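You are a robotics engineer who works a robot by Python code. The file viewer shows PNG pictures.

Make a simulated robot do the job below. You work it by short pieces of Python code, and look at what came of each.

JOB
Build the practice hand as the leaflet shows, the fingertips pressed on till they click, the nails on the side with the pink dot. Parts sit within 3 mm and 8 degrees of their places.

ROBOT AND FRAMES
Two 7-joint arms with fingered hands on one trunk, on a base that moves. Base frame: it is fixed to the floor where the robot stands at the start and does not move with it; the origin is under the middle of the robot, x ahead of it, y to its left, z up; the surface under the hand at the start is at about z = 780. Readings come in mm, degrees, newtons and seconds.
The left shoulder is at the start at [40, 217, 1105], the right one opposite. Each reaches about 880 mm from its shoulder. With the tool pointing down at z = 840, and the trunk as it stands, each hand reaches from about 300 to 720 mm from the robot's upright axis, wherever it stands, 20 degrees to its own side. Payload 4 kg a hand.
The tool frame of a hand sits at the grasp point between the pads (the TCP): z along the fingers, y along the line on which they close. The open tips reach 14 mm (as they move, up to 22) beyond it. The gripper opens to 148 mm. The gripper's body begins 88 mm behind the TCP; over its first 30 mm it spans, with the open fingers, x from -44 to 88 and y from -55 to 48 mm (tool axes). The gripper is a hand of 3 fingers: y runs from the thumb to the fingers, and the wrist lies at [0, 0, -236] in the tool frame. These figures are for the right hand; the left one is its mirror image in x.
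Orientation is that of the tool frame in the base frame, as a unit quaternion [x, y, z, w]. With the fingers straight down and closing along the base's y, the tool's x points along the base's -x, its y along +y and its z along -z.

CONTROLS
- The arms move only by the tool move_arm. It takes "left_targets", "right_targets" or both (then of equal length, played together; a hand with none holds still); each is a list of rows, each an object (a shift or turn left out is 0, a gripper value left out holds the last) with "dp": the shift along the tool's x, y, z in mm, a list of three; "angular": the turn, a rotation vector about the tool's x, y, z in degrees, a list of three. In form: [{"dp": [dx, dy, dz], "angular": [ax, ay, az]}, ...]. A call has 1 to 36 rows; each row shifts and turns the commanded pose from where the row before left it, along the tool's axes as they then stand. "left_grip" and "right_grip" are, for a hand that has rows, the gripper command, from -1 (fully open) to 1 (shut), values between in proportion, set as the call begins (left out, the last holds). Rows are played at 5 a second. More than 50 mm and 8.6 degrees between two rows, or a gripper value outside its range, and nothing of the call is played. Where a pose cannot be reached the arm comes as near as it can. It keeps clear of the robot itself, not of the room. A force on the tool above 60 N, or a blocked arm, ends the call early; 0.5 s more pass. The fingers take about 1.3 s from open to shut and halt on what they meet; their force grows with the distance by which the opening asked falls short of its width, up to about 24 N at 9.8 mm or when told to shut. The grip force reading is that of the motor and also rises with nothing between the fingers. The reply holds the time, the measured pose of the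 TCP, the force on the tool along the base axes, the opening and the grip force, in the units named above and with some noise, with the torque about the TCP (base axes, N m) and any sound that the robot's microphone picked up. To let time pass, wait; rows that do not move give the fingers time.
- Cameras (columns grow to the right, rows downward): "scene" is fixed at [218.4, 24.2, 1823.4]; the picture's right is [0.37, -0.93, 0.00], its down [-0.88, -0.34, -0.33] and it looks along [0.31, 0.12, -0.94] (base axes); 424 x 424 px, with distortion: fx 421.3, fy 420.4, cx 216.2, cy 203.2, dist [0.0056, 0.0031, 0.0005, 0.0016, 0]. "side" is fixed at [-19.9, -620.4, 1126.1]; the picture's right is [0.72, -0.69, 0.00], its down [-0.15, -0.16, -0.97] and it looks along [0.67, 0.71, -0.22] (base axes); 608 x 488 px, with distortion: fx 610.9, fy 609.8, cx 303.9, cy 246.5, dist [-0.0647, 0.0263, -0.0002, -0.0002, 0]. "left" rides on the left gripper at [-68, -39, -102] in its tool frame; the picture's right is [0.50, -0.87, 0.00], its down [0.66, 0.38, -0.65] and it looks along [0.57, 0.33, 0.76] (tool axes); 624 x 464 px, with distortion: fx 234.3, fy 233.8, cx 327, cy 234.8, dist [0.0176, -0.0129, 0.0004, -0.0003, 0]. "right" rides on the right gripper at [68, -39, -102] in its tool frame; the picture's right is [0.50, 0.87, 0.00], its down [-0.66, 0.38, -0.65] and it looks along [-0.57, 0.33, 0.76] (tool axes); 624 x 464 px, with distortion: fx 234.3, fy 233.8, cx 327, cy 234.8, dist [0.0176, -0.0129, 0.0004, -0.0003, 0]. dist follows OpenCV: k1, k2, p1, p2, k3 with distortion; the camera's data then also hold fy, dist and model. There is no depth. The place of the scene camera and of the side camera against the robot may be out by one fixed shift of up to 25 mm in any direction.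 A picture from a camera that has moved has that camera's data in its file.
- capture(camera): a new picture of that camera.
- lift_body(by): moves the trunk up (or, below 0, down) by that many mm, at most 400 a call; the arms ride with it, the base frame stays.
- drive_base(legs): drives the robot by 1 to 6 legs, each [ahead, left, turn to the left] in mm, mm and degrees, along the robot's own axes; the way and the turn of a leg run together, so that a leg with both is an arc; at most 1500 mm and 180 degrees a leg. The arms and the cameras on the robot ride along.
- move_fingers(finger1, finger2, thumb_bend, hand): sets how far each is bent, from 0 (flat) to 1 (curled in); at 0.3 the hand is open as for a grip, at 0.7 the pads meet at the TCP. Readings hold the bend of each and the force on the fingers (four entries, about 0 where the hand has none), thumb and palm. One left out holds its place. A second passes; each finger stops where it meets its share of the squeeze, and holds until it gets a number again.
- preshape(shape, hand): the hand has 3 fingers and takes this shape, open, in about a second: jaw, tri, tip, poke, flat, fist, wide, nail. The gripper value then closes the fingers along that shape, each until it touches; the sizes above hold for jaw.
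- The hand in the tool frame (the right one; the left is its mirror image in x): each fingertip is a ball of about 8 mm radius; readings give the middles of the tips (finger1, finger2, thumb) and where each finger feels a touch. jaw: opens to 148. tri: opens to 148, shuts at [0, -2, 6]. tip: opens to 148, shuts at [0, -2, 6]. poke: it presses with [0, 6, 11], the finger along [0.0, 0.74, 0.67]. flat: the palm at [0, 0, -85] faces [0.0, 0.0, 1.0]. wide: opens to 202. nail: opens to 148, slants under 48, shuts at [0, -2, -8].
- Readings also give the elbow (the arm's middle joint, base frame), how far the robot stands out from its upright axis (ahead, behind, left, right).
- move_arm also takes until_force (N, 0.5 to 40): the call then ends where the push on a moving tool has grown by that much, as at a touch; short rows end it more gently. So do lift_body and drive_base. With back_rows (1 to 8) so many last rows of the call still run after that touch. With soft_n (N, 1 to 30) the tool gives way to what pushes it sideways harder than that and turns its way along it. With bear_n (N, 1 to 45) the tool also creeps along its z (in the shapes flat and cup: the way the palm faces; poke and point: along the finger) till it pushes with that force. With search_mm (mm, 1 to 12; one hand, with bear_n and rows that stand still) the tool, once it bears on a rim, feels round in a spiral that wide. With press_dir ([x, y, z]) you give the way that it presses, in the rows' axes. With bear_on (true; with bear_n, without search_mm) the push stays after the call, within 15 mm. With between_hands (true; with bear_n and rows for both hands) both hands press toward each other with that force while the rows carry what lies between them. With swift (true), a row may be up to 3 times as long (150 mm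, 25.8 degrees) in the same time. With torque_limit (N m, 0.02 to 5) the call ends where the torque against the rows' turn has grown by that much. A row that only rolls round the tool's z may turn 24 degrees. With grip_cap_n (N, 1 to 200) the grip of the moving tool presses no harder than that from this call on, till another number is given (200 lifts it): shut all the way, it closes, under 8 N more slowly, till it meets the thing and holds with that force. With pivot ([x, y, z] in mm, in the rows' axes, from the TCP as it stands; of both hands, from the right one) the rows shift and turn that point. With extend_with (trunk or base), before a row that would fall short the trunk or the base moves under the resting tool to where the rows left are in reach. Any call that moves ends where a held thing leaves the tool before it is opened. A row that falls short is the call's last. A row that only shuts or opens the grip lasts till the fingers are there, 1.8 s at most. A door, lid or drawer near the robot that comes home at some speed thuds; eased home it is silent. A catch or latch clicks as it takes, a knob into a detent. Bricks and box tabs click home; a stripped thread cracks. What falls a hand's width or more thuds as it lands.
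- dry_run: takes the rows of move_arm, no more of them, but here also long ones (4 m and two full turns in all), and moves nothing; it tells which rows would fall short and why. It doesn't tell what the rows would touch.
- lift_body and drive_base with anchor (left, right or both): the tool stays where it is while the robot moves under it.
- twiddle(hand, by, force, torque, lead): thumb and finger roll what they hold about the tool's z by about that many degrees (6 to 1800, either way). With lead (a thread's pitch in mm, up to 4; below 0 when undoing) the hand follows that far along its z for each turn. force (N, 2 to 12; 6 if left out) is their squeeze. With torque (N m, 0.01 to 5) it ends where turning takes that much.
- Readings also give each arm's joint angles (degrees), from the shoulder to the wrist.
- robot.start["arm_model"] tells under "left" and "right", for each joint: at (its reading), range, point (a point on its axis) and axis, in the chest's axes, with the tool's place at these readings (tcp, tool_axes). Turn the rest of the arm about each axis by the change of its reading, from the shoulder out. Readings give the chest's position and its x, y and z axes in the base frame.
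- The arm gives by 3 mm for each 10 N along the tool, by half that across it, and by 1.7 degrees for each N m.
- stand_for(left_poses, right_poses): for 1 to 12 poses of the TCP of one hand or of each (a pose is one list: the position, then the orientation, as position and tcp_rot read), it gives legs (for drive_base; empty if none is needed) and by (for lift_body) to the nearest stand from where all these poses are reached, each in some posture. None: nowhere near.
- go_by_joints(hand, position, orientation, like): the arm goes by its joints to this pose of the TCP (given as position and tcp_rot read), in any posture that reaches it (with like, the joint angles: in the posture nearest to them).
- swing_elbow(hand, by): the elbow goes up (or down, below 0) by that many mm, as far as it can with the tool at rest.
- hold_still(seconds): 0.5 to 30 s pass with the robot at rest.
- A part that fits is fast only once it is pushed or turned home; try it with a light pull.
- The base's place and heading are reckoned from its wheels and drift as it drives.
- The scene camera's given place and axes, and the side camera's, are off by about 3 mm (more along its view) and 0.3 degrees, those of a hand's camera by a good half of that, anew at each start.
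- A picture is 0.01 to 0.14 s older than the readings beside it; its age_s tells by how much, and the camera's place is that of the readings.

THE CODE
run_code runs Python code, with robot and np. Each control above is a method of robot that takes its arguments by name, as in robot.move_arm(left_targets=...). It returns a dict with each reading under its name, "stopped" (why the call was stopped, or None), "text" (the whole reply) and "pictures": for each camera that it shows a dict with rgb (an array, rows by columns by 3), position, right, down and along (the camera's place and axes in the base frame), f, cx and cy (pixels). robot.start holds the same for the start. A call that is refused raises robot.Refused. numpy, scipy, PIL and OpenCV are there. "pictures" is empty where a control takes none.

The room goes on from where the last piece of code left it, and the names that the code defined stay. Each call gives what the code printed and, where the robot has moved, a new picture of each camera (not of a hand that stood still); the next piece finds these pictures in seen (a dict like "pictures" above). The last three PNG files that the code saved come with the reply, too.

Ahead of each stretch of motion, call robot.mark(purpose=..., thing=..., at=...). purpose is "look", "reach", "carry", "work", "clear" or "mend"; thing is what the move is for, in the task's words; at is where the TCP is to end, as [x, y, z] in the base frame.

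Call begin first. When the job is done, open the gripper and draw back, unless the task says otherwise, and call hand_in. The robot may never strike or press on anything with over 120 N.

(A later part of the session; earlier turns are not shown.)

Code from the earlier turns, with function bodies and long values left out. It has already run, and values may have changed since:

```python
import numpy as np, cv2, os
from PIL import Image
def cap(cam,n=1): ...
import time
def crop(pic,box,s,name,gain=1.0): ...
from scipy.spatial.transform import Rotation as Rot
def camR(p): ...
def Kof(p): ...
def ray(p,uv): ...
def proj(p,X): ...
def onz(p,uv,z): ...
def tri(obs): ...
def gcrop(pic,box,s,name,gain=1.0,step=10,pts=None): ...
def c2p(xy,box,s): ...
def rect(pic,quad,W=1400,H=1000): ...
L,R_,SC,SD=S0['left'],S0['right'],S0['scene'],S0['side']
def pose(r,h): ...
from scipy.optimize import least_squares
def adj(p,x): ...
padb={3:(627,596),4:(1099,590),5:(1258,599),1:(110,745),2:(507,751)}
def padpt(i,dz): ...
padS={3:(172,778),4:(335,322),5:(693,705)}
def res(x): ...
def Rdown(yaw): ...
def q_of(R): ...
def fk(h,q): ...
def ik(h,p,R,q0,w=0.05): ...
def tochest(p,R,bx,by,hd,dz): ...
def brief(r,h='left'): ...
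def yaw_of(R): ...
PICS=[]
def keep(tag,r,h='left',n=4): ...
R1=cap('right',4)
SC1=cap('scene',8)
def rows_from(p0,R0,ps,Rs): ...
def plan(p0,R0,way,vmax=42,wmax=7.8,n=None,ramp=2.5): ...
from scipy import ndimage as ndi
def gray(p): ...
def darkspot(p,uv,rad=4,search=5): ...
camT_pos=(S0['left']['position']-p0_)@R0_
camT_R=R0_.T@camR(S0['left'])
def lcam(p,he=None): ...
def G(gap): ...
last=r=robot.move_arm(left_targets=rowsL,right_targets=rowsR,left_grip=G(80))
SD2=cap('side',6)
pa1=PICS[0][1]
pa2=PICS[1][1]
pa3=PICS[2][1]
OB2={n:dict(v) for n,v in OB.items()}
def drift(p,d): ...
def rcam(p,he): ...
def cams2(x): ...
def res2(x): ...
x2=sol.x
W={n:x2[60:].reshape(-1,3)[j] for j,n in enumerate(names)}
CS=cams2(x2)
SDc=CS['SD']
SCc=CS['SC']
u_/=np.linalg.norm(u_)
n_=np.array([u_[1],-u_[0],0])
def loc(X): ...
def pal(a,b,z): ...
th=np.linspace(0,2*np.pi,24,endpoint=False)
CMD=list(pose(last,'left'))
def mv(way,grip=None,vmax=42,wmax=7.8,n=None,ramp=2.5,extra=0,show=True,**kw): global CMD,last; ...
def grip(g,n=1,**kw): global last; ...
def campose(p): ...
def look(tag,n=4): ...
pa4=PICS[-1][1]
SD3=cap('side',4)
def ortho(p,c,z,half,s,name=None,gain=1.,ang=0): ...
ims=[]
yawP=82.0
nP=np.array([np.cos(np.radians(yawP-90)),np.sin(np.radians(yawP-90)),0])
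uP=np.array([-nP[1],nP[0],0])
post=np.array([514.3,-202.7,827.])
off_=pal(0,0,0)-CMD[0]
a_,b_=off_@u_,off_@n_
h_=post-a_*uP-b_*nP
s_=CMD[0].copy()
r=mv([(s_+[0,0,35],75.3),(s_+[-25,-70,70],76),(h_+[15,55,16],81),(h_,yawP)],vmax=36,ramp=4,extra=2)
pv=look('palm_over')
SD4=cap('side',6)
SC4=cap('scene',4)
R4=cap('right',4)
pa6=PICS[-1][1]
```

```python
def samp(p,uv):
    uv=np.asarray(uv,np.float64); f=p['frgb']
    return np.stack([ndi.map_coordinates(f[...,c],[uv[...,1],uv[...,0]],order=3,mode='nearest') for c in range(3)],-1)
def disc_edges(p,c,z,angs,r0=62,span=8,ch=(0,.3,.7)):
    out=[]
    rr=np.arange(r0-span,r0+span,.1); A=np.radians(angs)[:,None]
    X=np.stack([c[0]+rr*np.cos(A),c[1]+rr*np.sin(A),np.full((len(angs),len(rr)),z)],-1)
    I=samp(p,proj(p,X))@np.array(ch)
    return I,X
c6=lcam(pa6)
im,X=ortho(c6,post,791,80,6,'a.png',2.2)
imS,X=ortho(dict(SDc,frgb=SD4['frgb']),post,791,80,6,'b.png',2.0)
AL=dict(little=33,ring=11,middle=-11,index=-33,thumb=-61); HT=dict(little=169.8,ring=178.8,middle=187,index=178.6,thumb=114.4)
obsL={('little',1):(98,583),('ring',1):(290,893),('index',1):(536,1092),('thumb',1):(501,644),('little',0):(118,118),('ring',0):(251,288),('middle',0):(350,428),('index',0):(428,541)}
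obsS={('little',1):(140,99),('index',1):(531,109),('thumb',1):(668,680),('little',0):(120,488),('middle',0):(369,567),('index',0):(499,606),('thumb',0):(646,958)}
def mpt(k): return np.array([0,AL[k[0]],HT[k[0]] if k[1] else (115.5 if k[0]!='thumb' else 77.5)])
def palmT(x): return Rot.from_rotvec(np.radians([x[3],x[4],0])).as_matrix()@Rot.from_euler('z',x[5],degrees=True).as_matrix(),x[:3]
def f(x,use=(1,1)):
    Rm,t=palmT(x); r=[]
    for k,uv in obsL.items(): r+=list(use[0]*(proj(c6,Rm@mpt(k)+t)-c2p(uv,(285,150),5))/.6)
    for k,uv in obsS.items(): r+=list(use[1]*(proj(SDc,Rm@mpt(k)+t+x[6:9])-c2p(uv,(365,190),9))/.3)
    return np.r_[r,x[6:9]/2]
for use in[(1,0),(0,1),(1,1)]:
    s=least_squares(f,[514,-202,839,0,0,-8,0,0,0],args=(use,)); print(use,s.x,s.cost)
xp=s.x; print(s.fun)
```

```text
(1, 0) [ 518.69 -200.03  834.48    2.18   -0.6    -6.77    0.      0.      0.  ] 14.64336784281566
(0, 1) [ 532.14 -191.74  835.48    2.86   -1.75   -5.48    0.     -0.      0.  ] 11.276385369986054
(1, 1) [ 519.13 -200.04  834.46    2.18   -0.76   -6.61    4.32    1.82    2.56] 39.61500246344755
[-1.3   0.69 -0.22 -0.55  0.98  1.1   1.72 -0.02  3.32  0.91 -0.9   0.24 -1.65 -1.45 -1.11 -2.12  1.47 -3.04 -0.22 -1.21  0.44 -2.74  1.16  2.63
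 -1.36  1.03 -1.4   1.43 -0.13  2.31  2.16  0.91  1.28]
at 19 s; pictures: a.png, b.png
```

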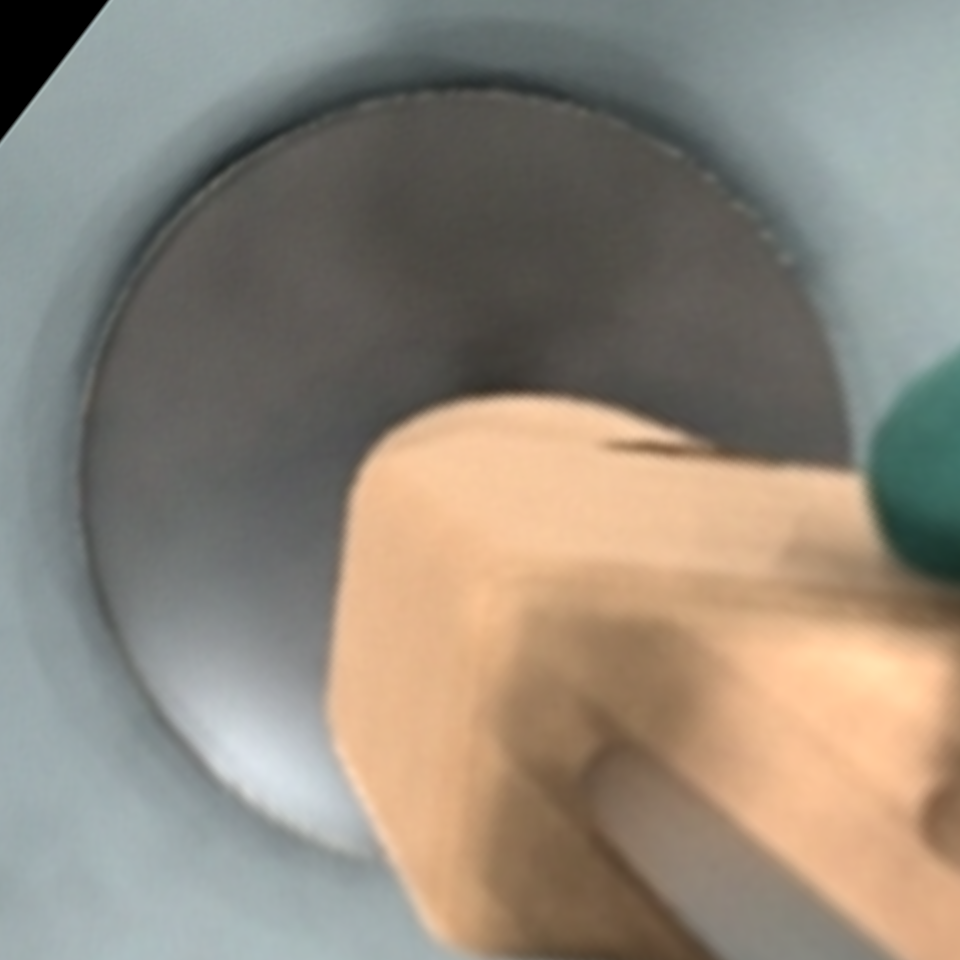

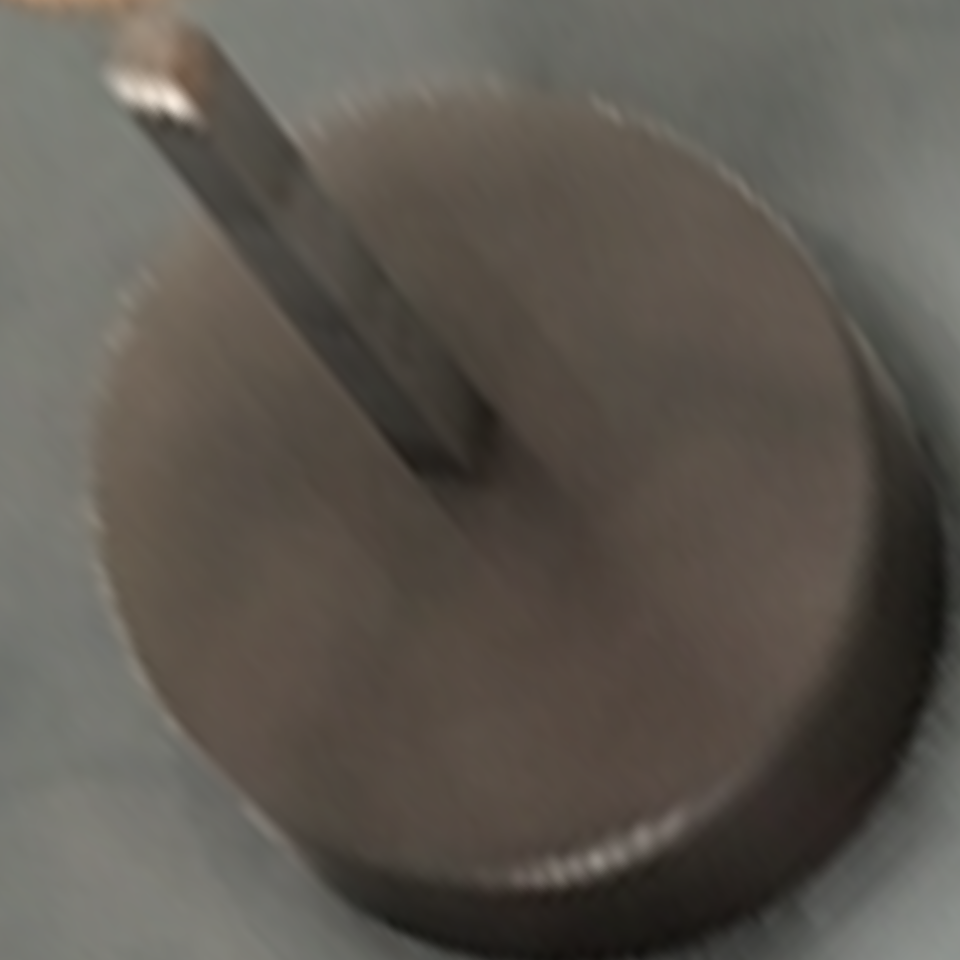

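```python
def ell(a,b,z=0): return np.stack([b*np.cos(th),a*np.sin(th),np.full_like(th,z)],-1)
th=np.linspace(0,2*np.pi,36,endpoint=False)
Rb=Rot.from_euler('z',75.3-90,degrees=True).as_matrix(); tb=pal(0,0,785.5)
s=least_squares(f,[514,-202,839,0,0,-8,0,0,0],args=((1,0),)); xp=s.x; Rm,t=palmT(xp)
E=ell(24,16)
a=gcrop(pa4,(295,100,375,180),7,'a.png',1.4,step=10,pts=proj(lcam(pa4),E@Rb.T+tb))
b=gcrop(pa6,(295,100,375,180),7,'a.png',1.4,step=10,pts=proj(c6,E@Rm.T+t))
Image.fromarray(np.hstack([a,b])).save('a.png')
a=gcrop(SD2,(198,245,238,285),14,'b.png',1.4,step=10,pts=proj(SDc,E@Rb.T+tb))
b=gcrop(SD4,(198,245,238,285),14,'b.png',1.4,step=10,pts=proj(SDc,np.array([tb,tb+[0,0,24]])))
Image.fromarray(np.hstack([a,b])).save('b.png')
a=gcrop(SC4,(143,112,183,152),14,'b.png',1.4,step=10,pts=proj(SCc,np.array([tb,tb+[0,0,24]])))
b=gcrop(SD4,(370,325,415,365),14,'b.png',1.4,step=10,pts=proj(SDc,E@Rm.T+t))
Image.fromarray(np.hstack([a,b])).save('c.png')
```

```text
at 19 s; pictures: a.png, b.png, c.png
```

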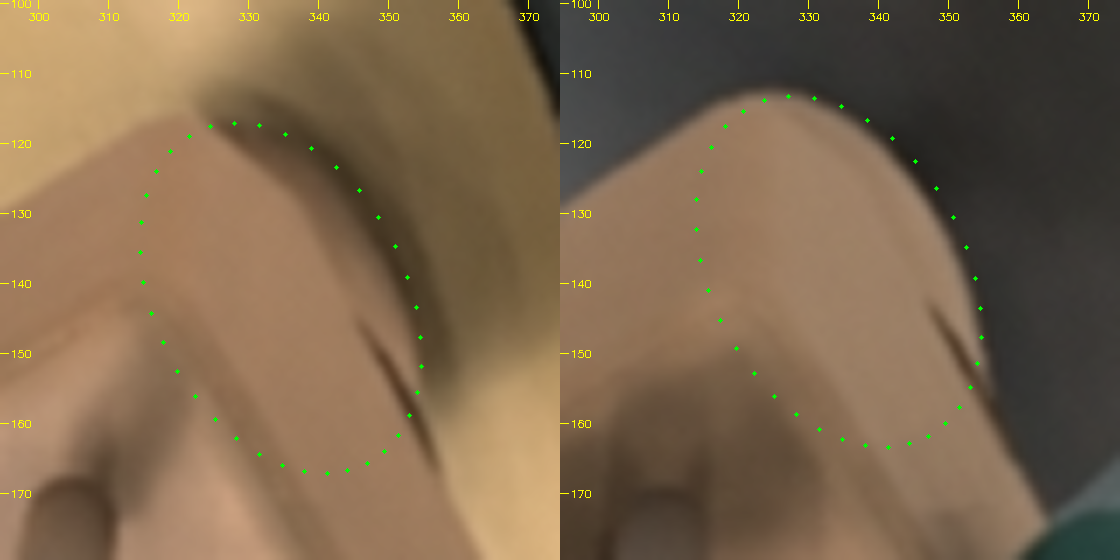

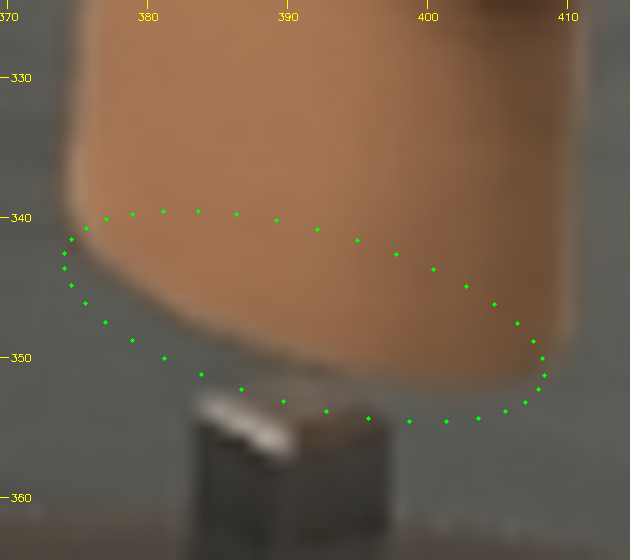

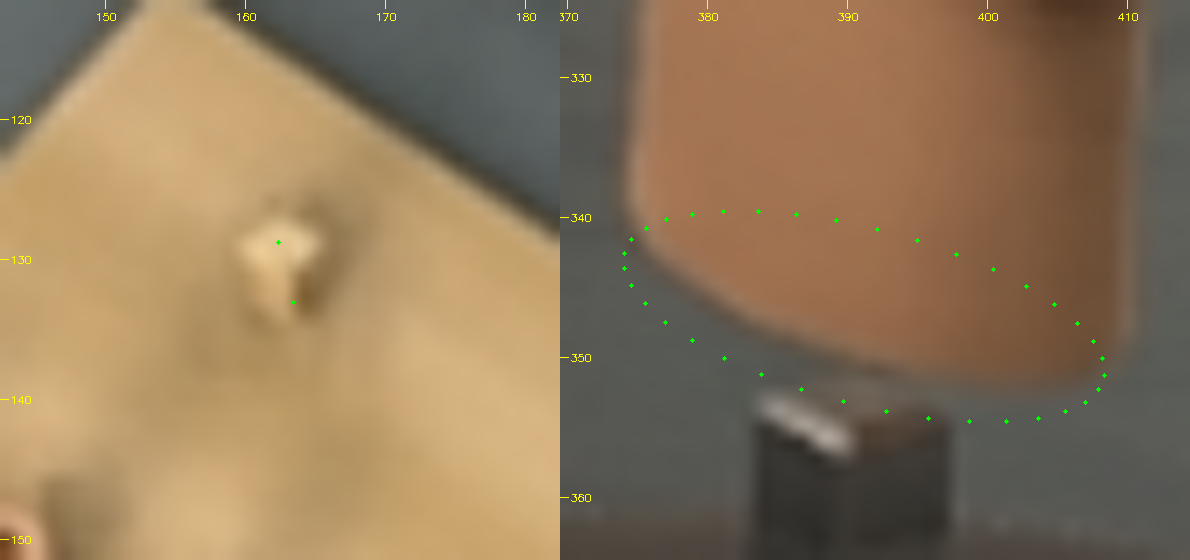

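```python
Rc_=Rot.from_euler('z',-8,degrees=True).as_matrix()@Rm.T
pt=pose(last,'left')[0]; rel=t-pt
newp=CMD[0]+(rel-Rc_@rel)+[-4.4,-0.8,-6]; newR=Rc_@CMD[1]
robot.mark(purpose='carry',thing='palm',at=newp.tolist())
r=mv([(newp,newR)],n=3,extra=2); print(r['left_mean force'],r['left_finger forces'],r['left_fingertips'])
pa7=look('palm_over2'); SD5=cap('side',6); c7=lcam(pa7)
Tm=lambda c:(camR(c),c['position'])
Rd=camR(c7)@camR(c6).T; Rm7=Rd@Rm; t7=c7['position']+Rd@(t-c6['position']); print('pred',t7,np.degrees(Rot.from_matrix(Rm7).as_rotvec()))
gcrop(pa7,(260,40,405,385),4,'a.png',1.6,step=10,pts=proj(c7,np.array([Rm7@mpt(k)+t7 for k in obsL]+list(E@Rm7.T+t7))))
gcrop(SD5,(365,310,420,390),14,'b.png',1.5,step=5)
ortho(c7,post,788,80,6,'c.png',2.2);
```

```text
t 20.5 stop None p [ 503.1 -197.8  942.5] yaw 80.9 zax [-0.004, -0.035, -0.999] F [0.7, -0.6, -2.2] M [0.03, 0.05, -0.04] gap 31.1 gf 24.4
   > left joints allow a turn about the tool's z of: [220.0, -140.0]
   rows 5 err [-1.44  0.24 -1.02] rot [ 0.16 -0.4   0.16]
[0.14, -0.3, -1.3] [16.3, 15.4, 0.0, 0.0, 30.4, 0.0] [[-7.1, 7.9, 1.8], [8.1, 7.5, 2.2], [0.2, -28.0, 5.6]]
   cam-implied tool [ 501.99 -195.27  943.03] yaw 80.82 minus reading [-1.11  2.53  0.53]
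pred [ 512.75 -201.52  829.37] [ 0.03  0.12 -8.15]
at 21 s; pictures: scene, left, side, a.png, b.png, c.png
```

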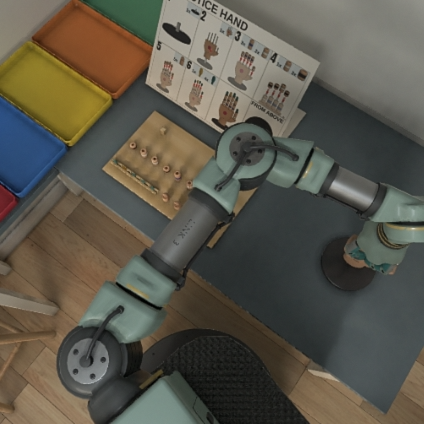

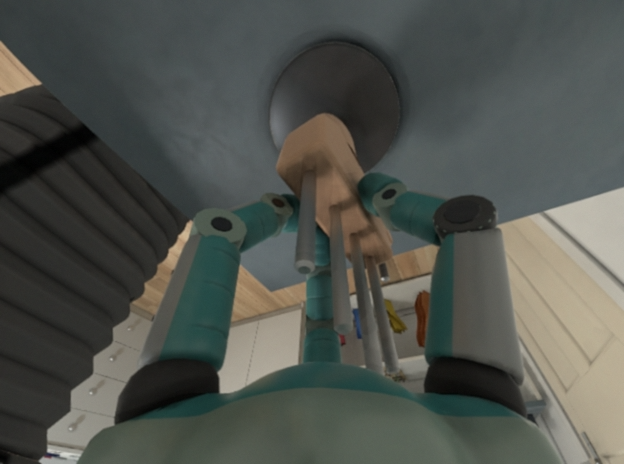

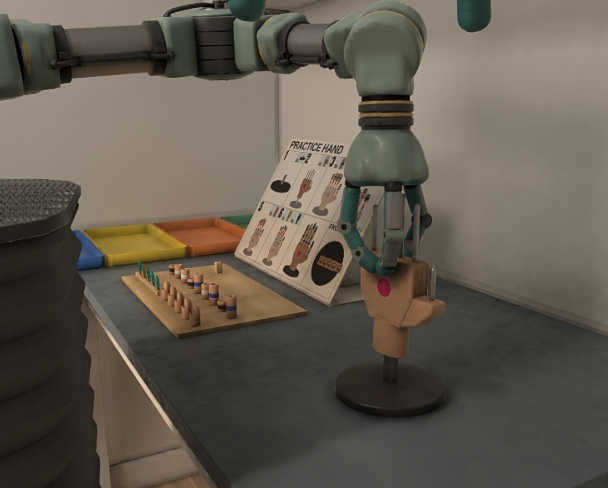

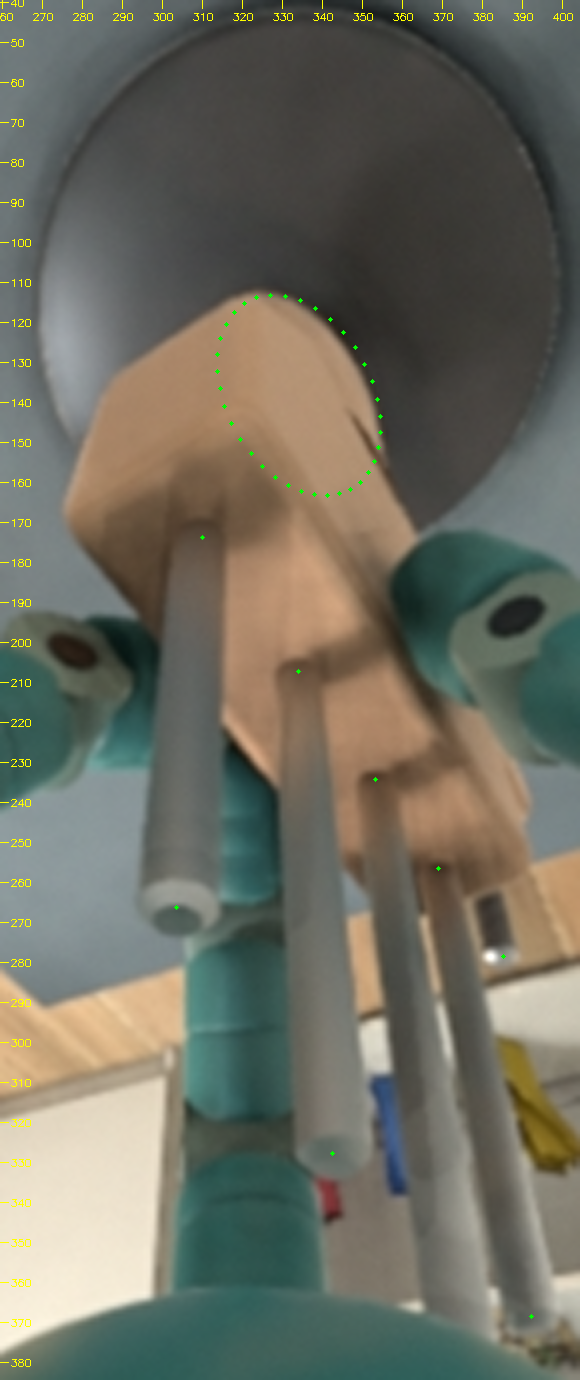

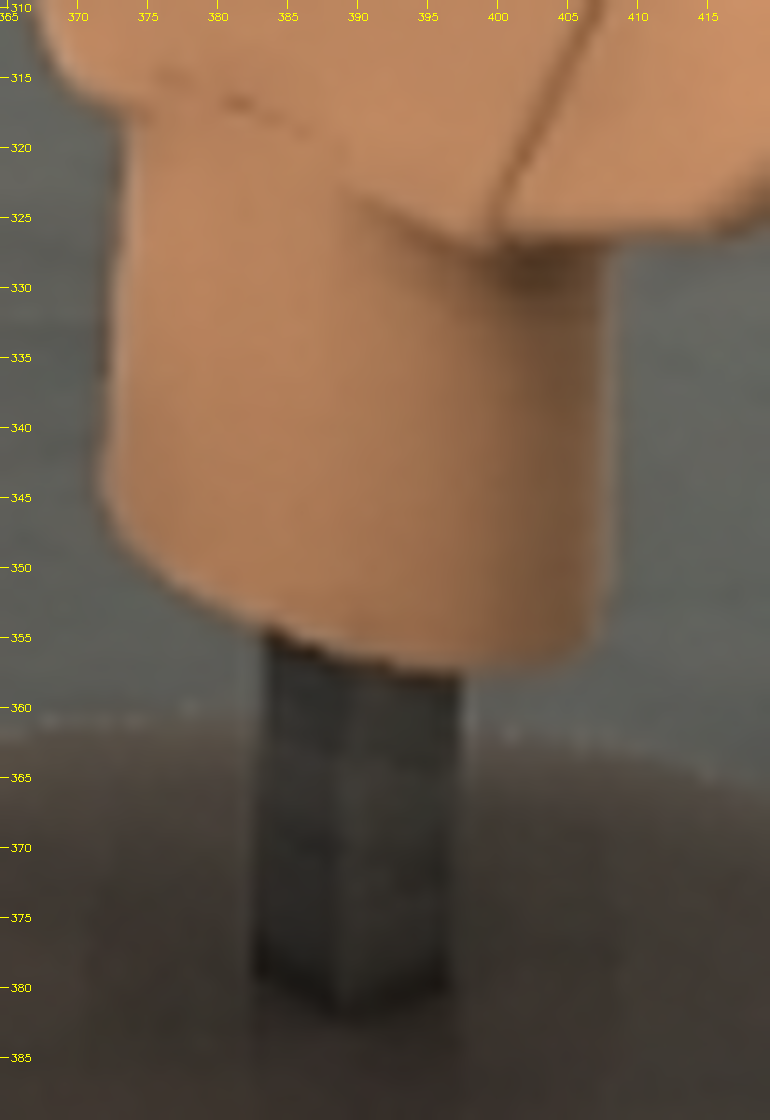

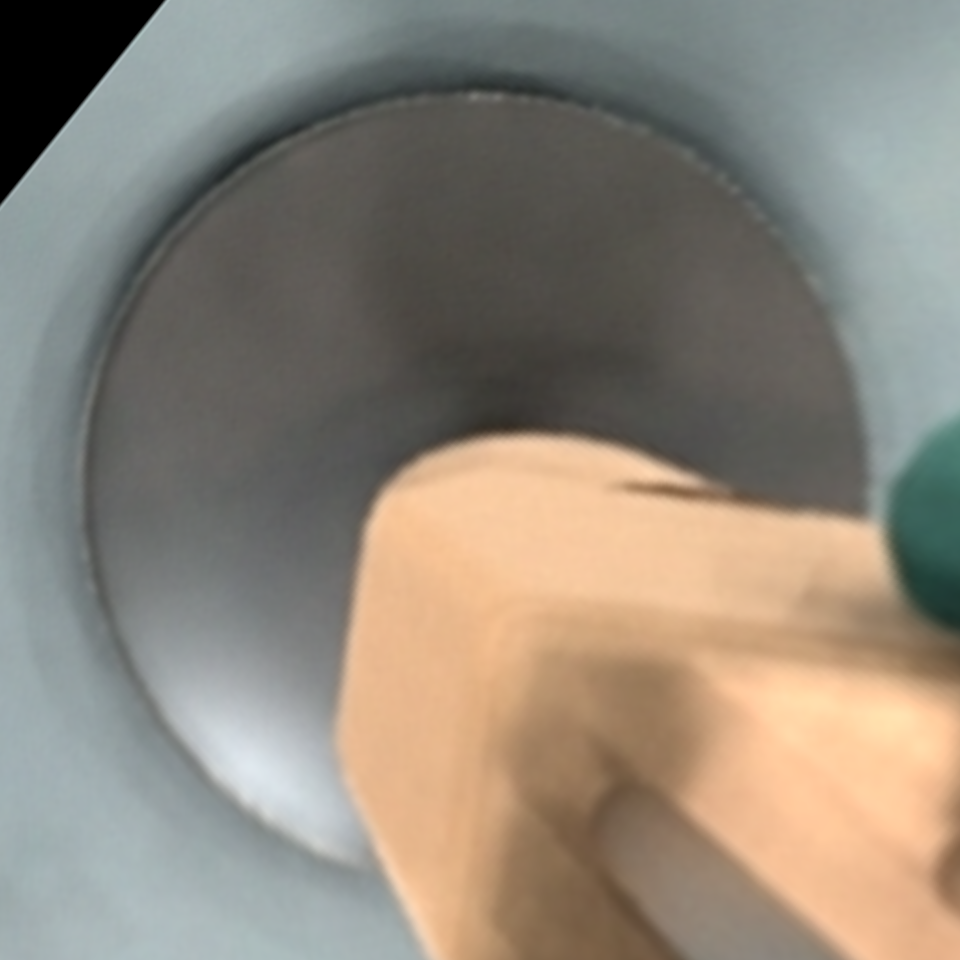

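```python
s_=CMD[0].copy(); Rk=CMD[1].copy()
e_=s_+[1.1,-0.4,-44]
robot.mark(purpose='carry',thing='palm',at=e_.tolist())
r=mv([(s_+[1.1,-0.4,-3],Rk),(e_,Rk)],vmax=4,ramp=2,until_force=6)
print(r['left_finger forces'],r['left_fingertips'])
pa8=look('palm_in'); SD6=cap('side',4)
gcrop(SD6,(335,220,455,420),5,'b.png',1.5,step=10)
```

```text
t 23.8 stop stopped in row 14 (left hand): the force on the tool changed by as much as was asked; the commanded pose now lies on the row's line, as far along as the tool got p [ 505.  -199.   905.3] yaw 81.0 zax [-0.005, -0.034, -0.999] F [-0.6, 0.0, 0.5] M [0.02, 0.05, -0.03] gap 31.1 gf 24.1
   > left joints allow a turn about the tool's z of: [230.0, -140.0]
   > stopped in row 14 (left hand): the force on the tool changed by as much as was asked; the commanded pose now lies on the row's line, as far along as the tool got
   rows 14 err [-0.64 -0.56  5.78] rot [ 0.24 -0.32  0.23]
[16.7, 15.9, 0.1, 0.2, 30.5, 0.1] [[-7.1, 7.9, 1.8], [8.1, 7.5, 2.2], [0.2, -28.0, 5.6]]
   cam-implied tool [ 503.75 -195.21  905.47] yaw 80.84 minus reading [-1.25  3.79  0.17]
at 24 s; pictures: scene, left, side, b.png
```

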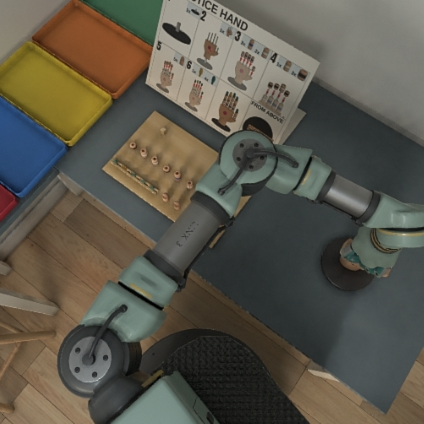

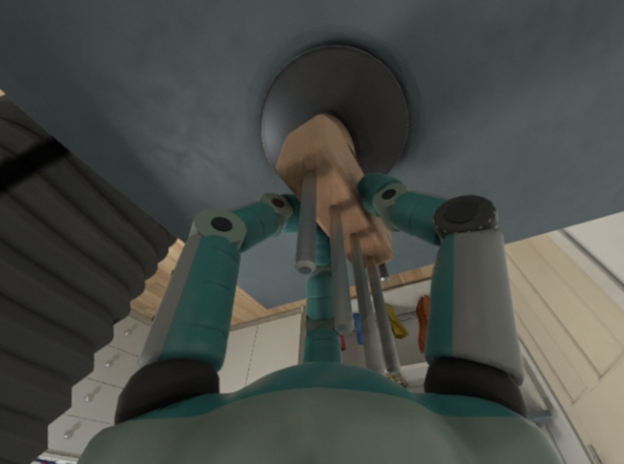

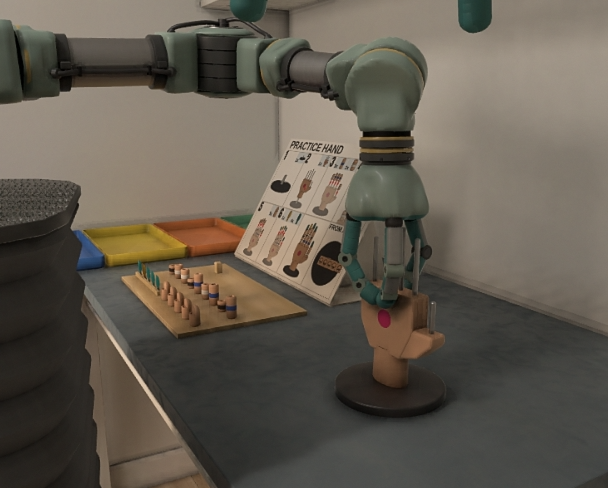

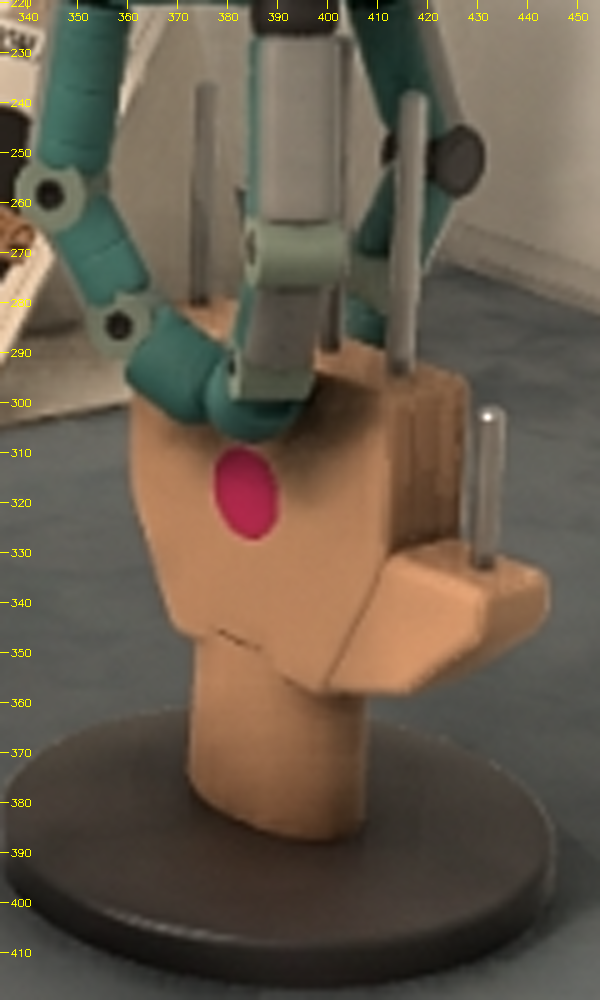

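```python
robot.mark(purpose='clear',thing='palm',at=[506,-199,1012])
last=r=robot.preshape(shape='tri',hand='left'); brief(r); print(r['left_fingertips'],r['left_bend'])
pa9=look('palm_free')
CMD=[pose(last,'left')[0],CMD[1]]
r=mv([(CMD[0]+[0,0,60],CMD[1]),([507,-199,1012],75)],vmax=36,grip=G(90))
pa10=look('palm_above',6); SD7=cap('side',8)
gcrop(SD7,(335,200,455,420),5,'b.png',1.5,step=10)
gcrop(pa10,(260,40,405,260),5,'a.png',1.6,step=10)
```

```text
t 24.7 stop None p [ 504.3 -199.   904.1] yaw 80.9 zax [-0.007, -0.038, -0.999] F [-0.7, 0.6, 0.0] M [-0.01, -0.01, 0.0] gap 135.8 gf 0.1
[[-65.3, 36.8, 7.5], [65.2, 37.1, 8.6], [-0.3, -79.9, 7.0]] [0.33, 0.34, 0.33]
   cam-implied tool [ 503.79 -195.73  906.39] yaw 80.84 minus reading [-0.51  3.27  2.29]
t 26.7 stop None p [ 507.5 -197.5 1014. ] yaw 75.2 zax [0.004, 0.005, -1.0] F [0.7, -0.4, -0.3] M [0.03, 0.0, 0.01] gap 91.1 gf 0.1
   > left joints allow a turn about the tool's z of: [210.0, -160.0]
   rows 6 err [0.5 1.5 2. ] rot [ 0.3  -0.2   0.21]
   cam-implied tool [ 507.42 -195.38 1013.5 ] yaw 75.19 minus reading [-0.08  2.12 -0.5 ]
at 27 s; pictures: scene, left, side, b.png, a.png
```

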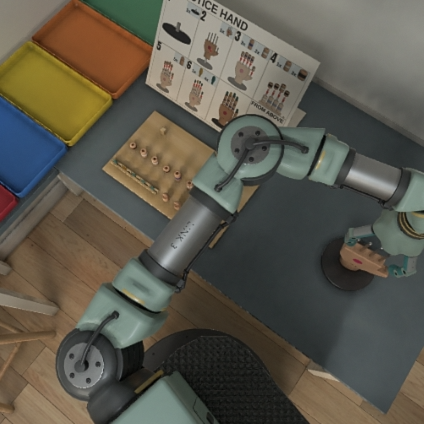

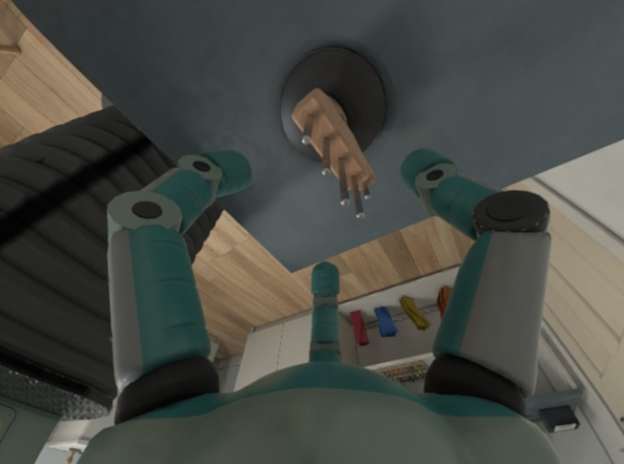

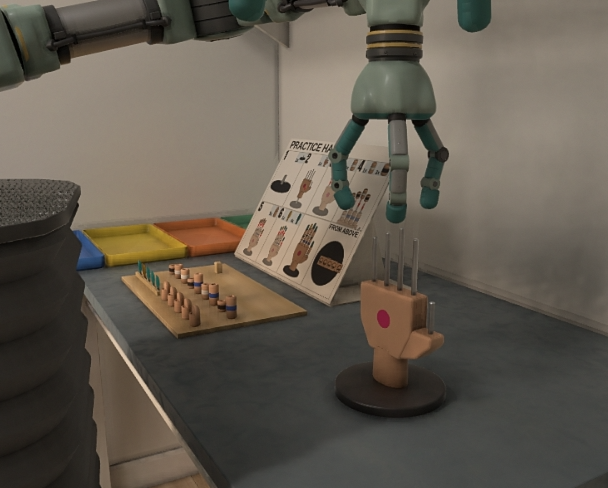

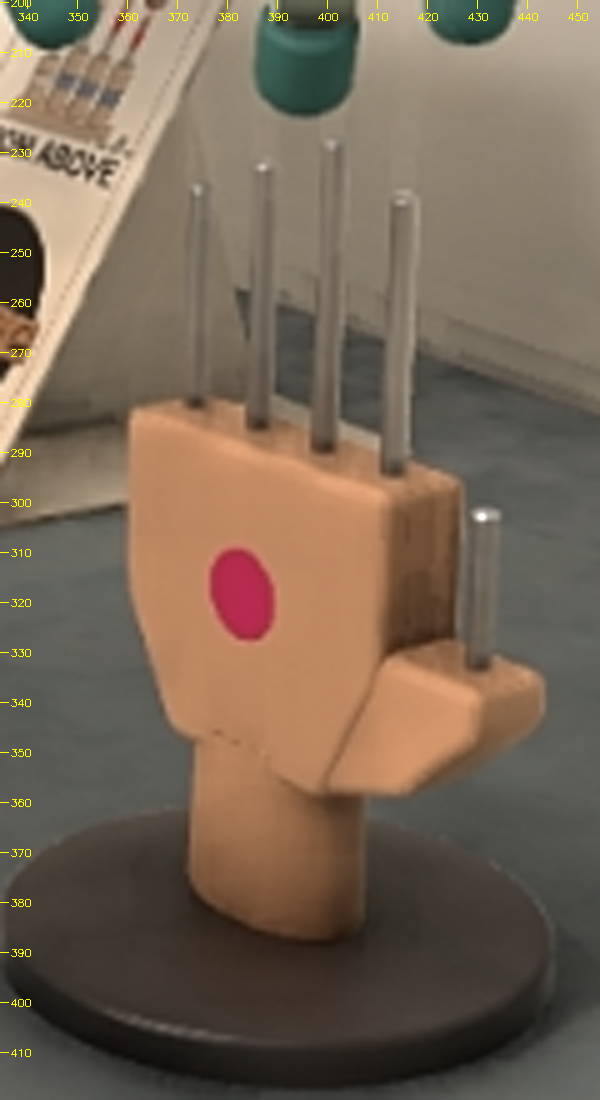

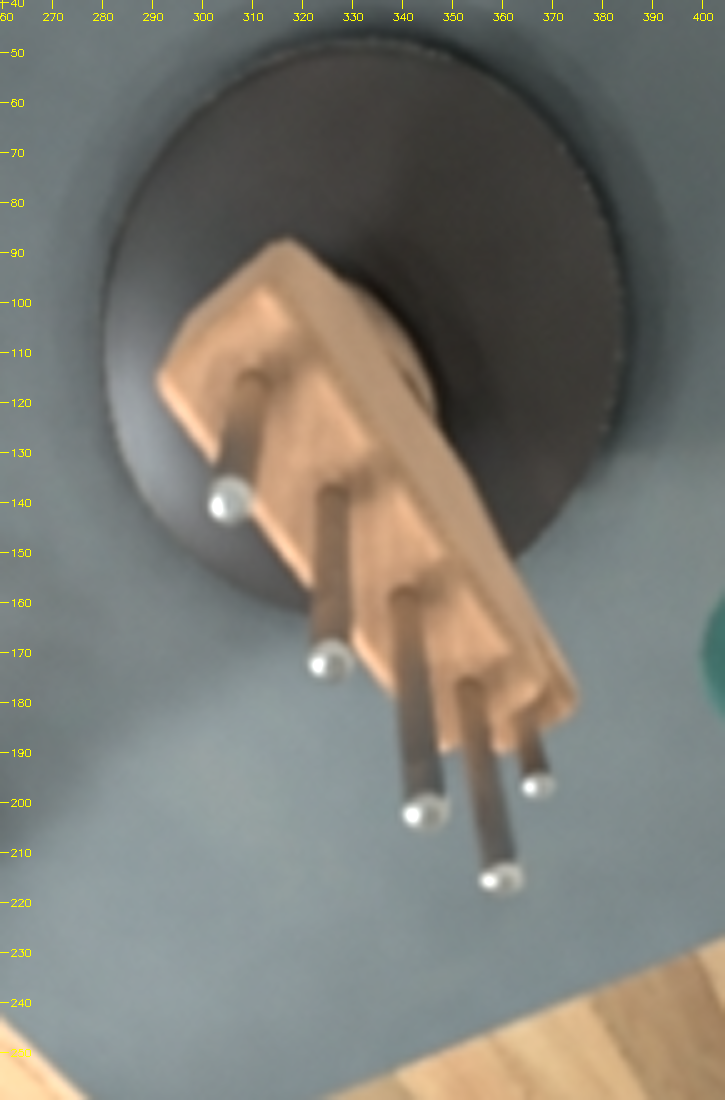

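```python
gcrop(pa9,(270,150,405,385),5,'a.png',1.6,step=10)
gcrop(pa10,(290,100,385,225),10,'b.png',1.5,step=10)
gcrop(SD7,(365,220,445,340),10,'c.png',1.5,step=5)
```

```text
at 27 s; pictures: a.png, b.png, c.png
```

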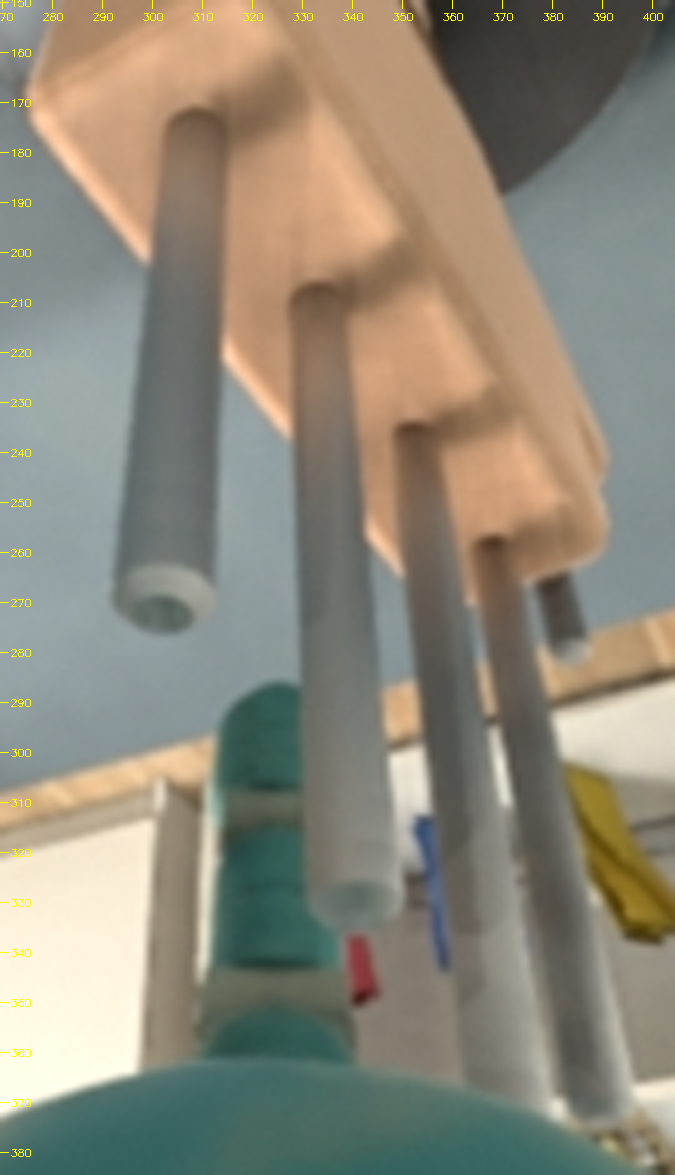

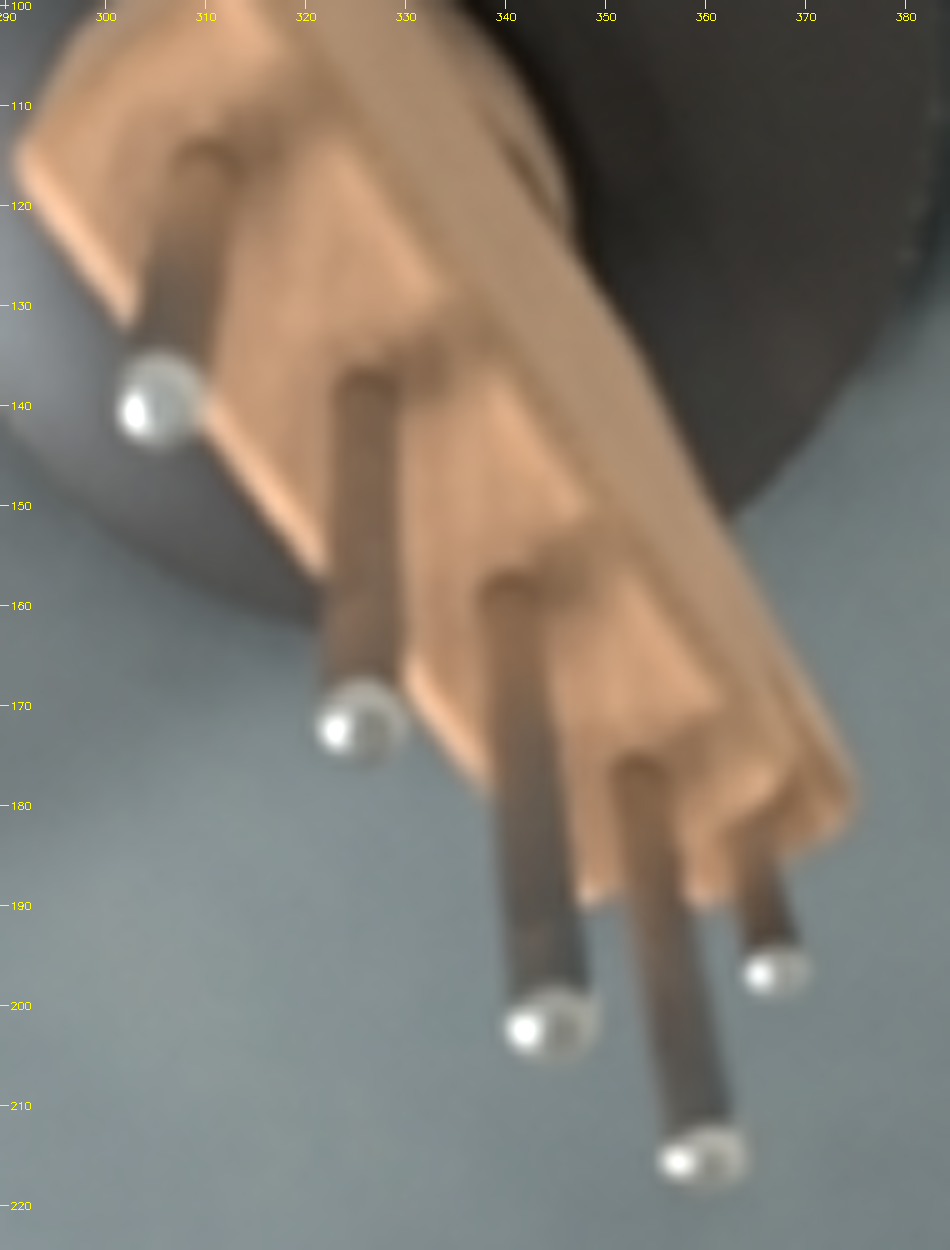

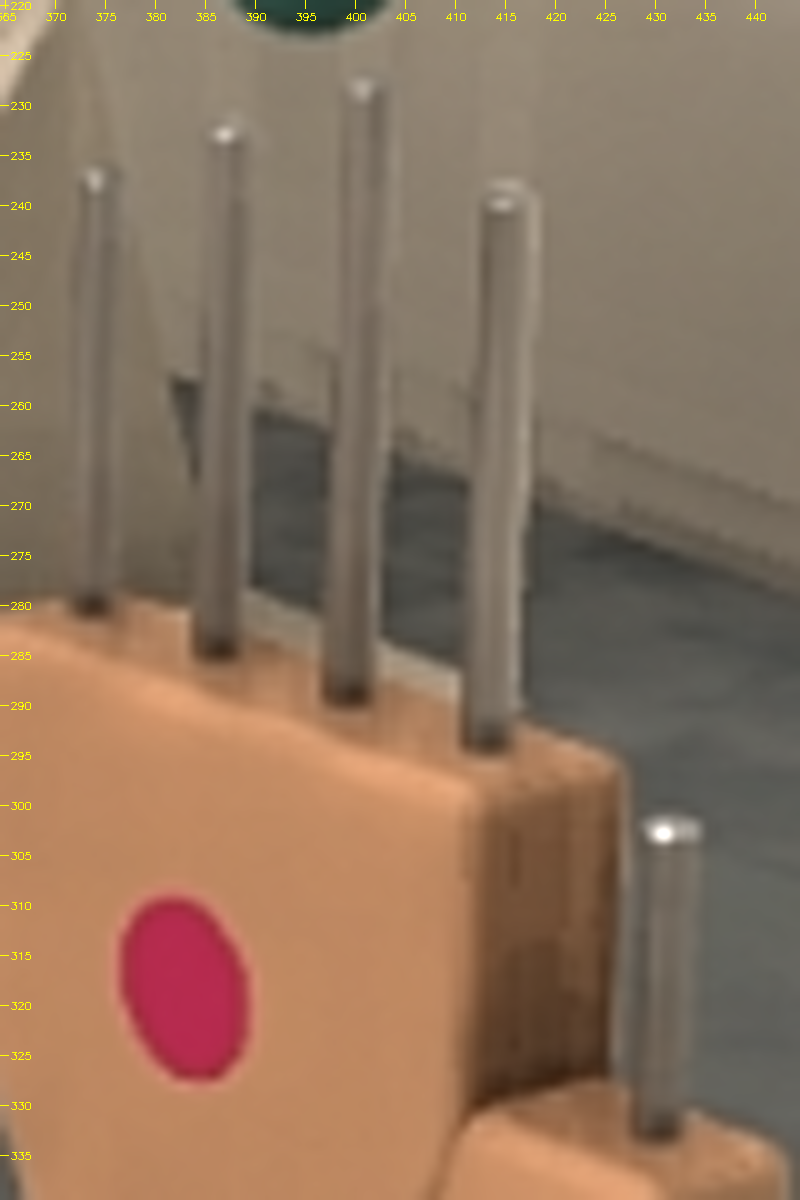

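```python
F5=['little','ring','middle','index','thumb']
def mk(box,s,tips,bases):
    d={}
    for n,uv in zip(F5,tips):
        if uv: d[(n,1)]=c2p(uv,box,s)
    for n,uv in zip(F5,bases):
        if uv: d[(n,0)]=c2p(uv,box,s)
    return d
RO={ # (palm pose index, camera): obs
(0,'P3'):mk((280,80),8,[(245,481),(378,745),(501,990),(599,1102),(647,963)],[(272,296),(382,486),(480,656),(563,803)]),
(0,'P4'):mk((240,140),5,[(257,595),(450,920),None,(713,1152),(703,709)],[(327,164),(449,337),(547,478),(631,590)]),
(0,'SD'):{('little',1):(209.3,188.0),('ring',1):(213.4,184.3),('middle',1):(217.2,181.3),('index',1):(222.1,187.2),('thumb',1):(227.6,222.2),('ring',0):(214.3,214.9),('middle',0):(218.4,216.7),('index',0):(222.6,218.4),('thumb',0):(228.3,239.6)},
(0,'SC'):{('thumb',1):(177.4,123.5),('index',1):(165.5,103.0),('little',1):(144,90.7)},
(0,'R'):{('thumb',1):(426,294.5),('index',1):(443,325.3),('middle',1):(449.5,332.5)},
(1,'P6'):{k:c2p(v,(285,150),5) for k,v in obsL.items()},
(1,'SD'):{k:c2p(v,(365,190),9) for k,v in obsS.items()},
(2,'P9'):mk((270,150),5,[(163,598),(354,902),None,(596,1103),(571,648)],[(197,128),(319,297),(417,433),(492,545)]),
(2,'P10'):mk((290,100),10,[(160,400),(362,720),(551,1023),(702,1157),(776,969)],[(203,172),(366,392),(510,593),(639,778)]),
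(2,'SD'):mk((365,220),10,[(97,184),(226,137),(367,93),(509,203),(672,833)],[(93,608),(217,652),(348,698),(487,744),(657,1132)])}
OB3={n:dict(v) for n,v in OB2.items() if n not in F5}; del OB3['A']['SC']
OB3['s1']['P4']=(258.36,200.28); OB3['s2']['P4']=(283.65,227.52)
names3=list(OB3); LP=dict(P1=pa1,P2=pa2,P3=pa3,P4=pa4,P6=pa6,P9=pa9,P10=pa10); LPn=list(LP)
tagof={id(p):(a,B) for t,p,a,B in PICS}
def fromread(p):
    a,B=tagof[id(p)]; q=dict(p); q['position']=a+B@camT_pos; q['right'],q['down'],q['along']=(B@camT_R).T; return q
def unpack(x):
    o=0;d={}
    for k,n in (('he',6),('her',6),('sc',6),('sd',6),('sh',3),('dr',3),('e',6*9),('pp',18),('m',9),('X',3*len(names3))): d[k]=x[o:o+n]; o+=n
    return d
def cams3(d,src):
    e=d['e'].reshape(-1,6); cs=dict(L=adj(drift(lcam(L,d['he']),d['dr']),e[7]),R=drift(rcam(R_,d['her']),d['dr']),SC=adj(SC,d['sc']),SD=adj(SD,d['sd']),R1=adj(rcam(R1,d['her']),e[8]))
    for i,n in enumerate(LPn): cs[n]=adj(lcam(LP[n] if src=='cam' else fromread(LP[n]),d['he']),e[i])
    return cs
def mpt3(k,m):
    i=F5.index(k[0]); a=[1.5*m[0],.5*m[0],-.5*m[0],-1.5*m[0],m[1]][i]
    return np.array([0,a,m[2+i] if k[1] else (0 if i<4 else m[7])])
def res3(x,src,sg):
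    d=unpack(x); cs=cams3(d,src); X=d['X'].reshape(-1,3); r=[]
    for j,n in enumerate(names3):
        for c,uv in OB3[n].items(): r+=list((proj(cs[c],X[j])-uv)/(0.25 if n[0]=='s' and c!='SD' else 0.5))
    T=[palmT(d['pp'][6*i:6*i+6]) for i in range(3)]
    for (i,c),ob in RO.items():
        Pm=np.array([mpt3(k,d['m']) for k in ob])@T[i][0].T+T[i][1]
        r+=list(((proj(cs[c],Pm)-np.array(list(ob.values())))/(.5 if c in('P4','P6','P9','R','SC') else .3)).ravel())
    Z=Rot.from_euler('z',d['dr'][2],degrees=True); dd=np.r_[d['dr'][:2],0]
    for i,uv in padb.items(): r+=list((proj(cs['SD'],Z.apply(padpt(i,8))+dd)-c2p(uv,(80,0),5))/1.5)
    for i,uv in padS.items(): r+=list((proj(cs['SC'],Z.apply(padpt(i,-4))+dd)-c2p(uv,(260,140),6))/1.5)
    s6=np.array([1.5]*3+[.2]*3)
    r+=list(d['he']/s6)+list(d['her']/s6)+list((d['sc']-np.r_[d['sh'],0,0,0])/s6/2)+list((d['sd']-np.r_[d['sh'],0,0,0])/s6/2)+list(d['sh']/20)+list(d['dr']/[3,3,.5])
    r+=list((d['e'].reshape(-1,6)/([sg]*3+[.08]*3)).ravel())+list(d['pp'][3:5]/.3)+[d['m'][8]]
    return np.array(r)
x0=np.r_[x2[:30],np.zeros(54),671.7,363.6,901,0,0,-14.7,518,-204,950,2,0,-7,514,-202,907,0,0,-8,22,-61,54,63,72,63,-1,-38,0,np.array([W[n] for n in names3]).ravel()]
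for src in('read','cam'):
    t0=time.time(); sol3=least_squares(res3,x0,args=(src,.7),loss='soft_l1',max_nfev=12); d3=unpack(sol3.x)
    print(src,sol3.cost,len(sol3.fun),time.time()-t0); print('he',d3['he'],'sd',d3['sd'],'\nm',d3['m']); print(d3['pp'].reshape(3,6)); print(d3['e'].reshape(-1,6))
```

```text
read 233.44118100180464 429 11.626459836959839
he [-1.87 -1.75  0.24 -0.14 -0.16  0.01] sd [ -7.35  -0.51 -13.86   0.19   0.27  -0.08] 
m [ 21.72 -60.9   53.99  62.95  71.98  62.78  -1.16 -37.9   -0.  ]
[[ 671.97  363.05  900.81    0.25    0.2   -14.83]
 [ 518.29 -204.33  950.25    2.21    0.06   -6.93]
 [ 514.06 -202.21  907.16    0.11   -0.04   -8.17]]
[[-0.03 -0.04  0.05 -0.12  0.07  0.04]
 [ 0.   -0.04  0.04 -0.11  0.01  0.1 ]
 [-0.03  0.31  0.01  0.17  0.1   0.04]
 [-0.24  0.23  0.28  0.11  0.4  -0.3 ]
 [-0.13  0.17 -0.07  0.04  0.05 -0.11]
 [-0.13  0.3  -0.01  0.2   0.04 -0.14]
 [ 0.09 -0.06 -0.05 -0.06 -0.14  0.11]
 [-0.06 -0.05 -0.01 -0.17  0.21  0.09]
 [-0.01  0.   -0.    0.01  0.02  0.01]]
cam 193.12210226334116 429 11.777318716049194
he [-1.19 -2.44  0.63 -0.07  0.02 -0.16] sd [ -7.34  -0.52 -13.87   0.17   0.23  -0.05] 
m [ 21.97 -60.92  54.1   63.09  71.95  62.91  -1.09 -37.93  -0.  ]
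[[ 671.63  363.59  900.93   -0.     -0.04  -14.65]
 [ 518.   -204.13  950.22    2.02   -0.15   -6.89]
 [ 514.02 -202.03  907.29   -0.03   -0.05   -8.13]]
[[ 0.05 -0.04 -0.02 -0.08 -0.09 -0.04]
 [-0.04  0.04 -0.02  0.04  0.01 -0.01]
 [ 0.    0.01  0.05 -0.04  0.07 -0.01]
 [ 0.04 -0.05  0.04 -0.08  0.04  0.01]
 [ 0.13 -0.   -0.06  0.   -0.04  0.05]
 [ 0.04  0.17 -0.21  0.28 -0.1  -0.  ]
 [-0.04 -0.11  0.04 -0.17  0.09  0.06]
 [ 0.02  0.01  0.01  0.01 -0.03 -0.03]
 [-0.01  0.   -0.    0.    0.02  0.01]]
at 27 s; pictures: none, as the robot has not moved
```

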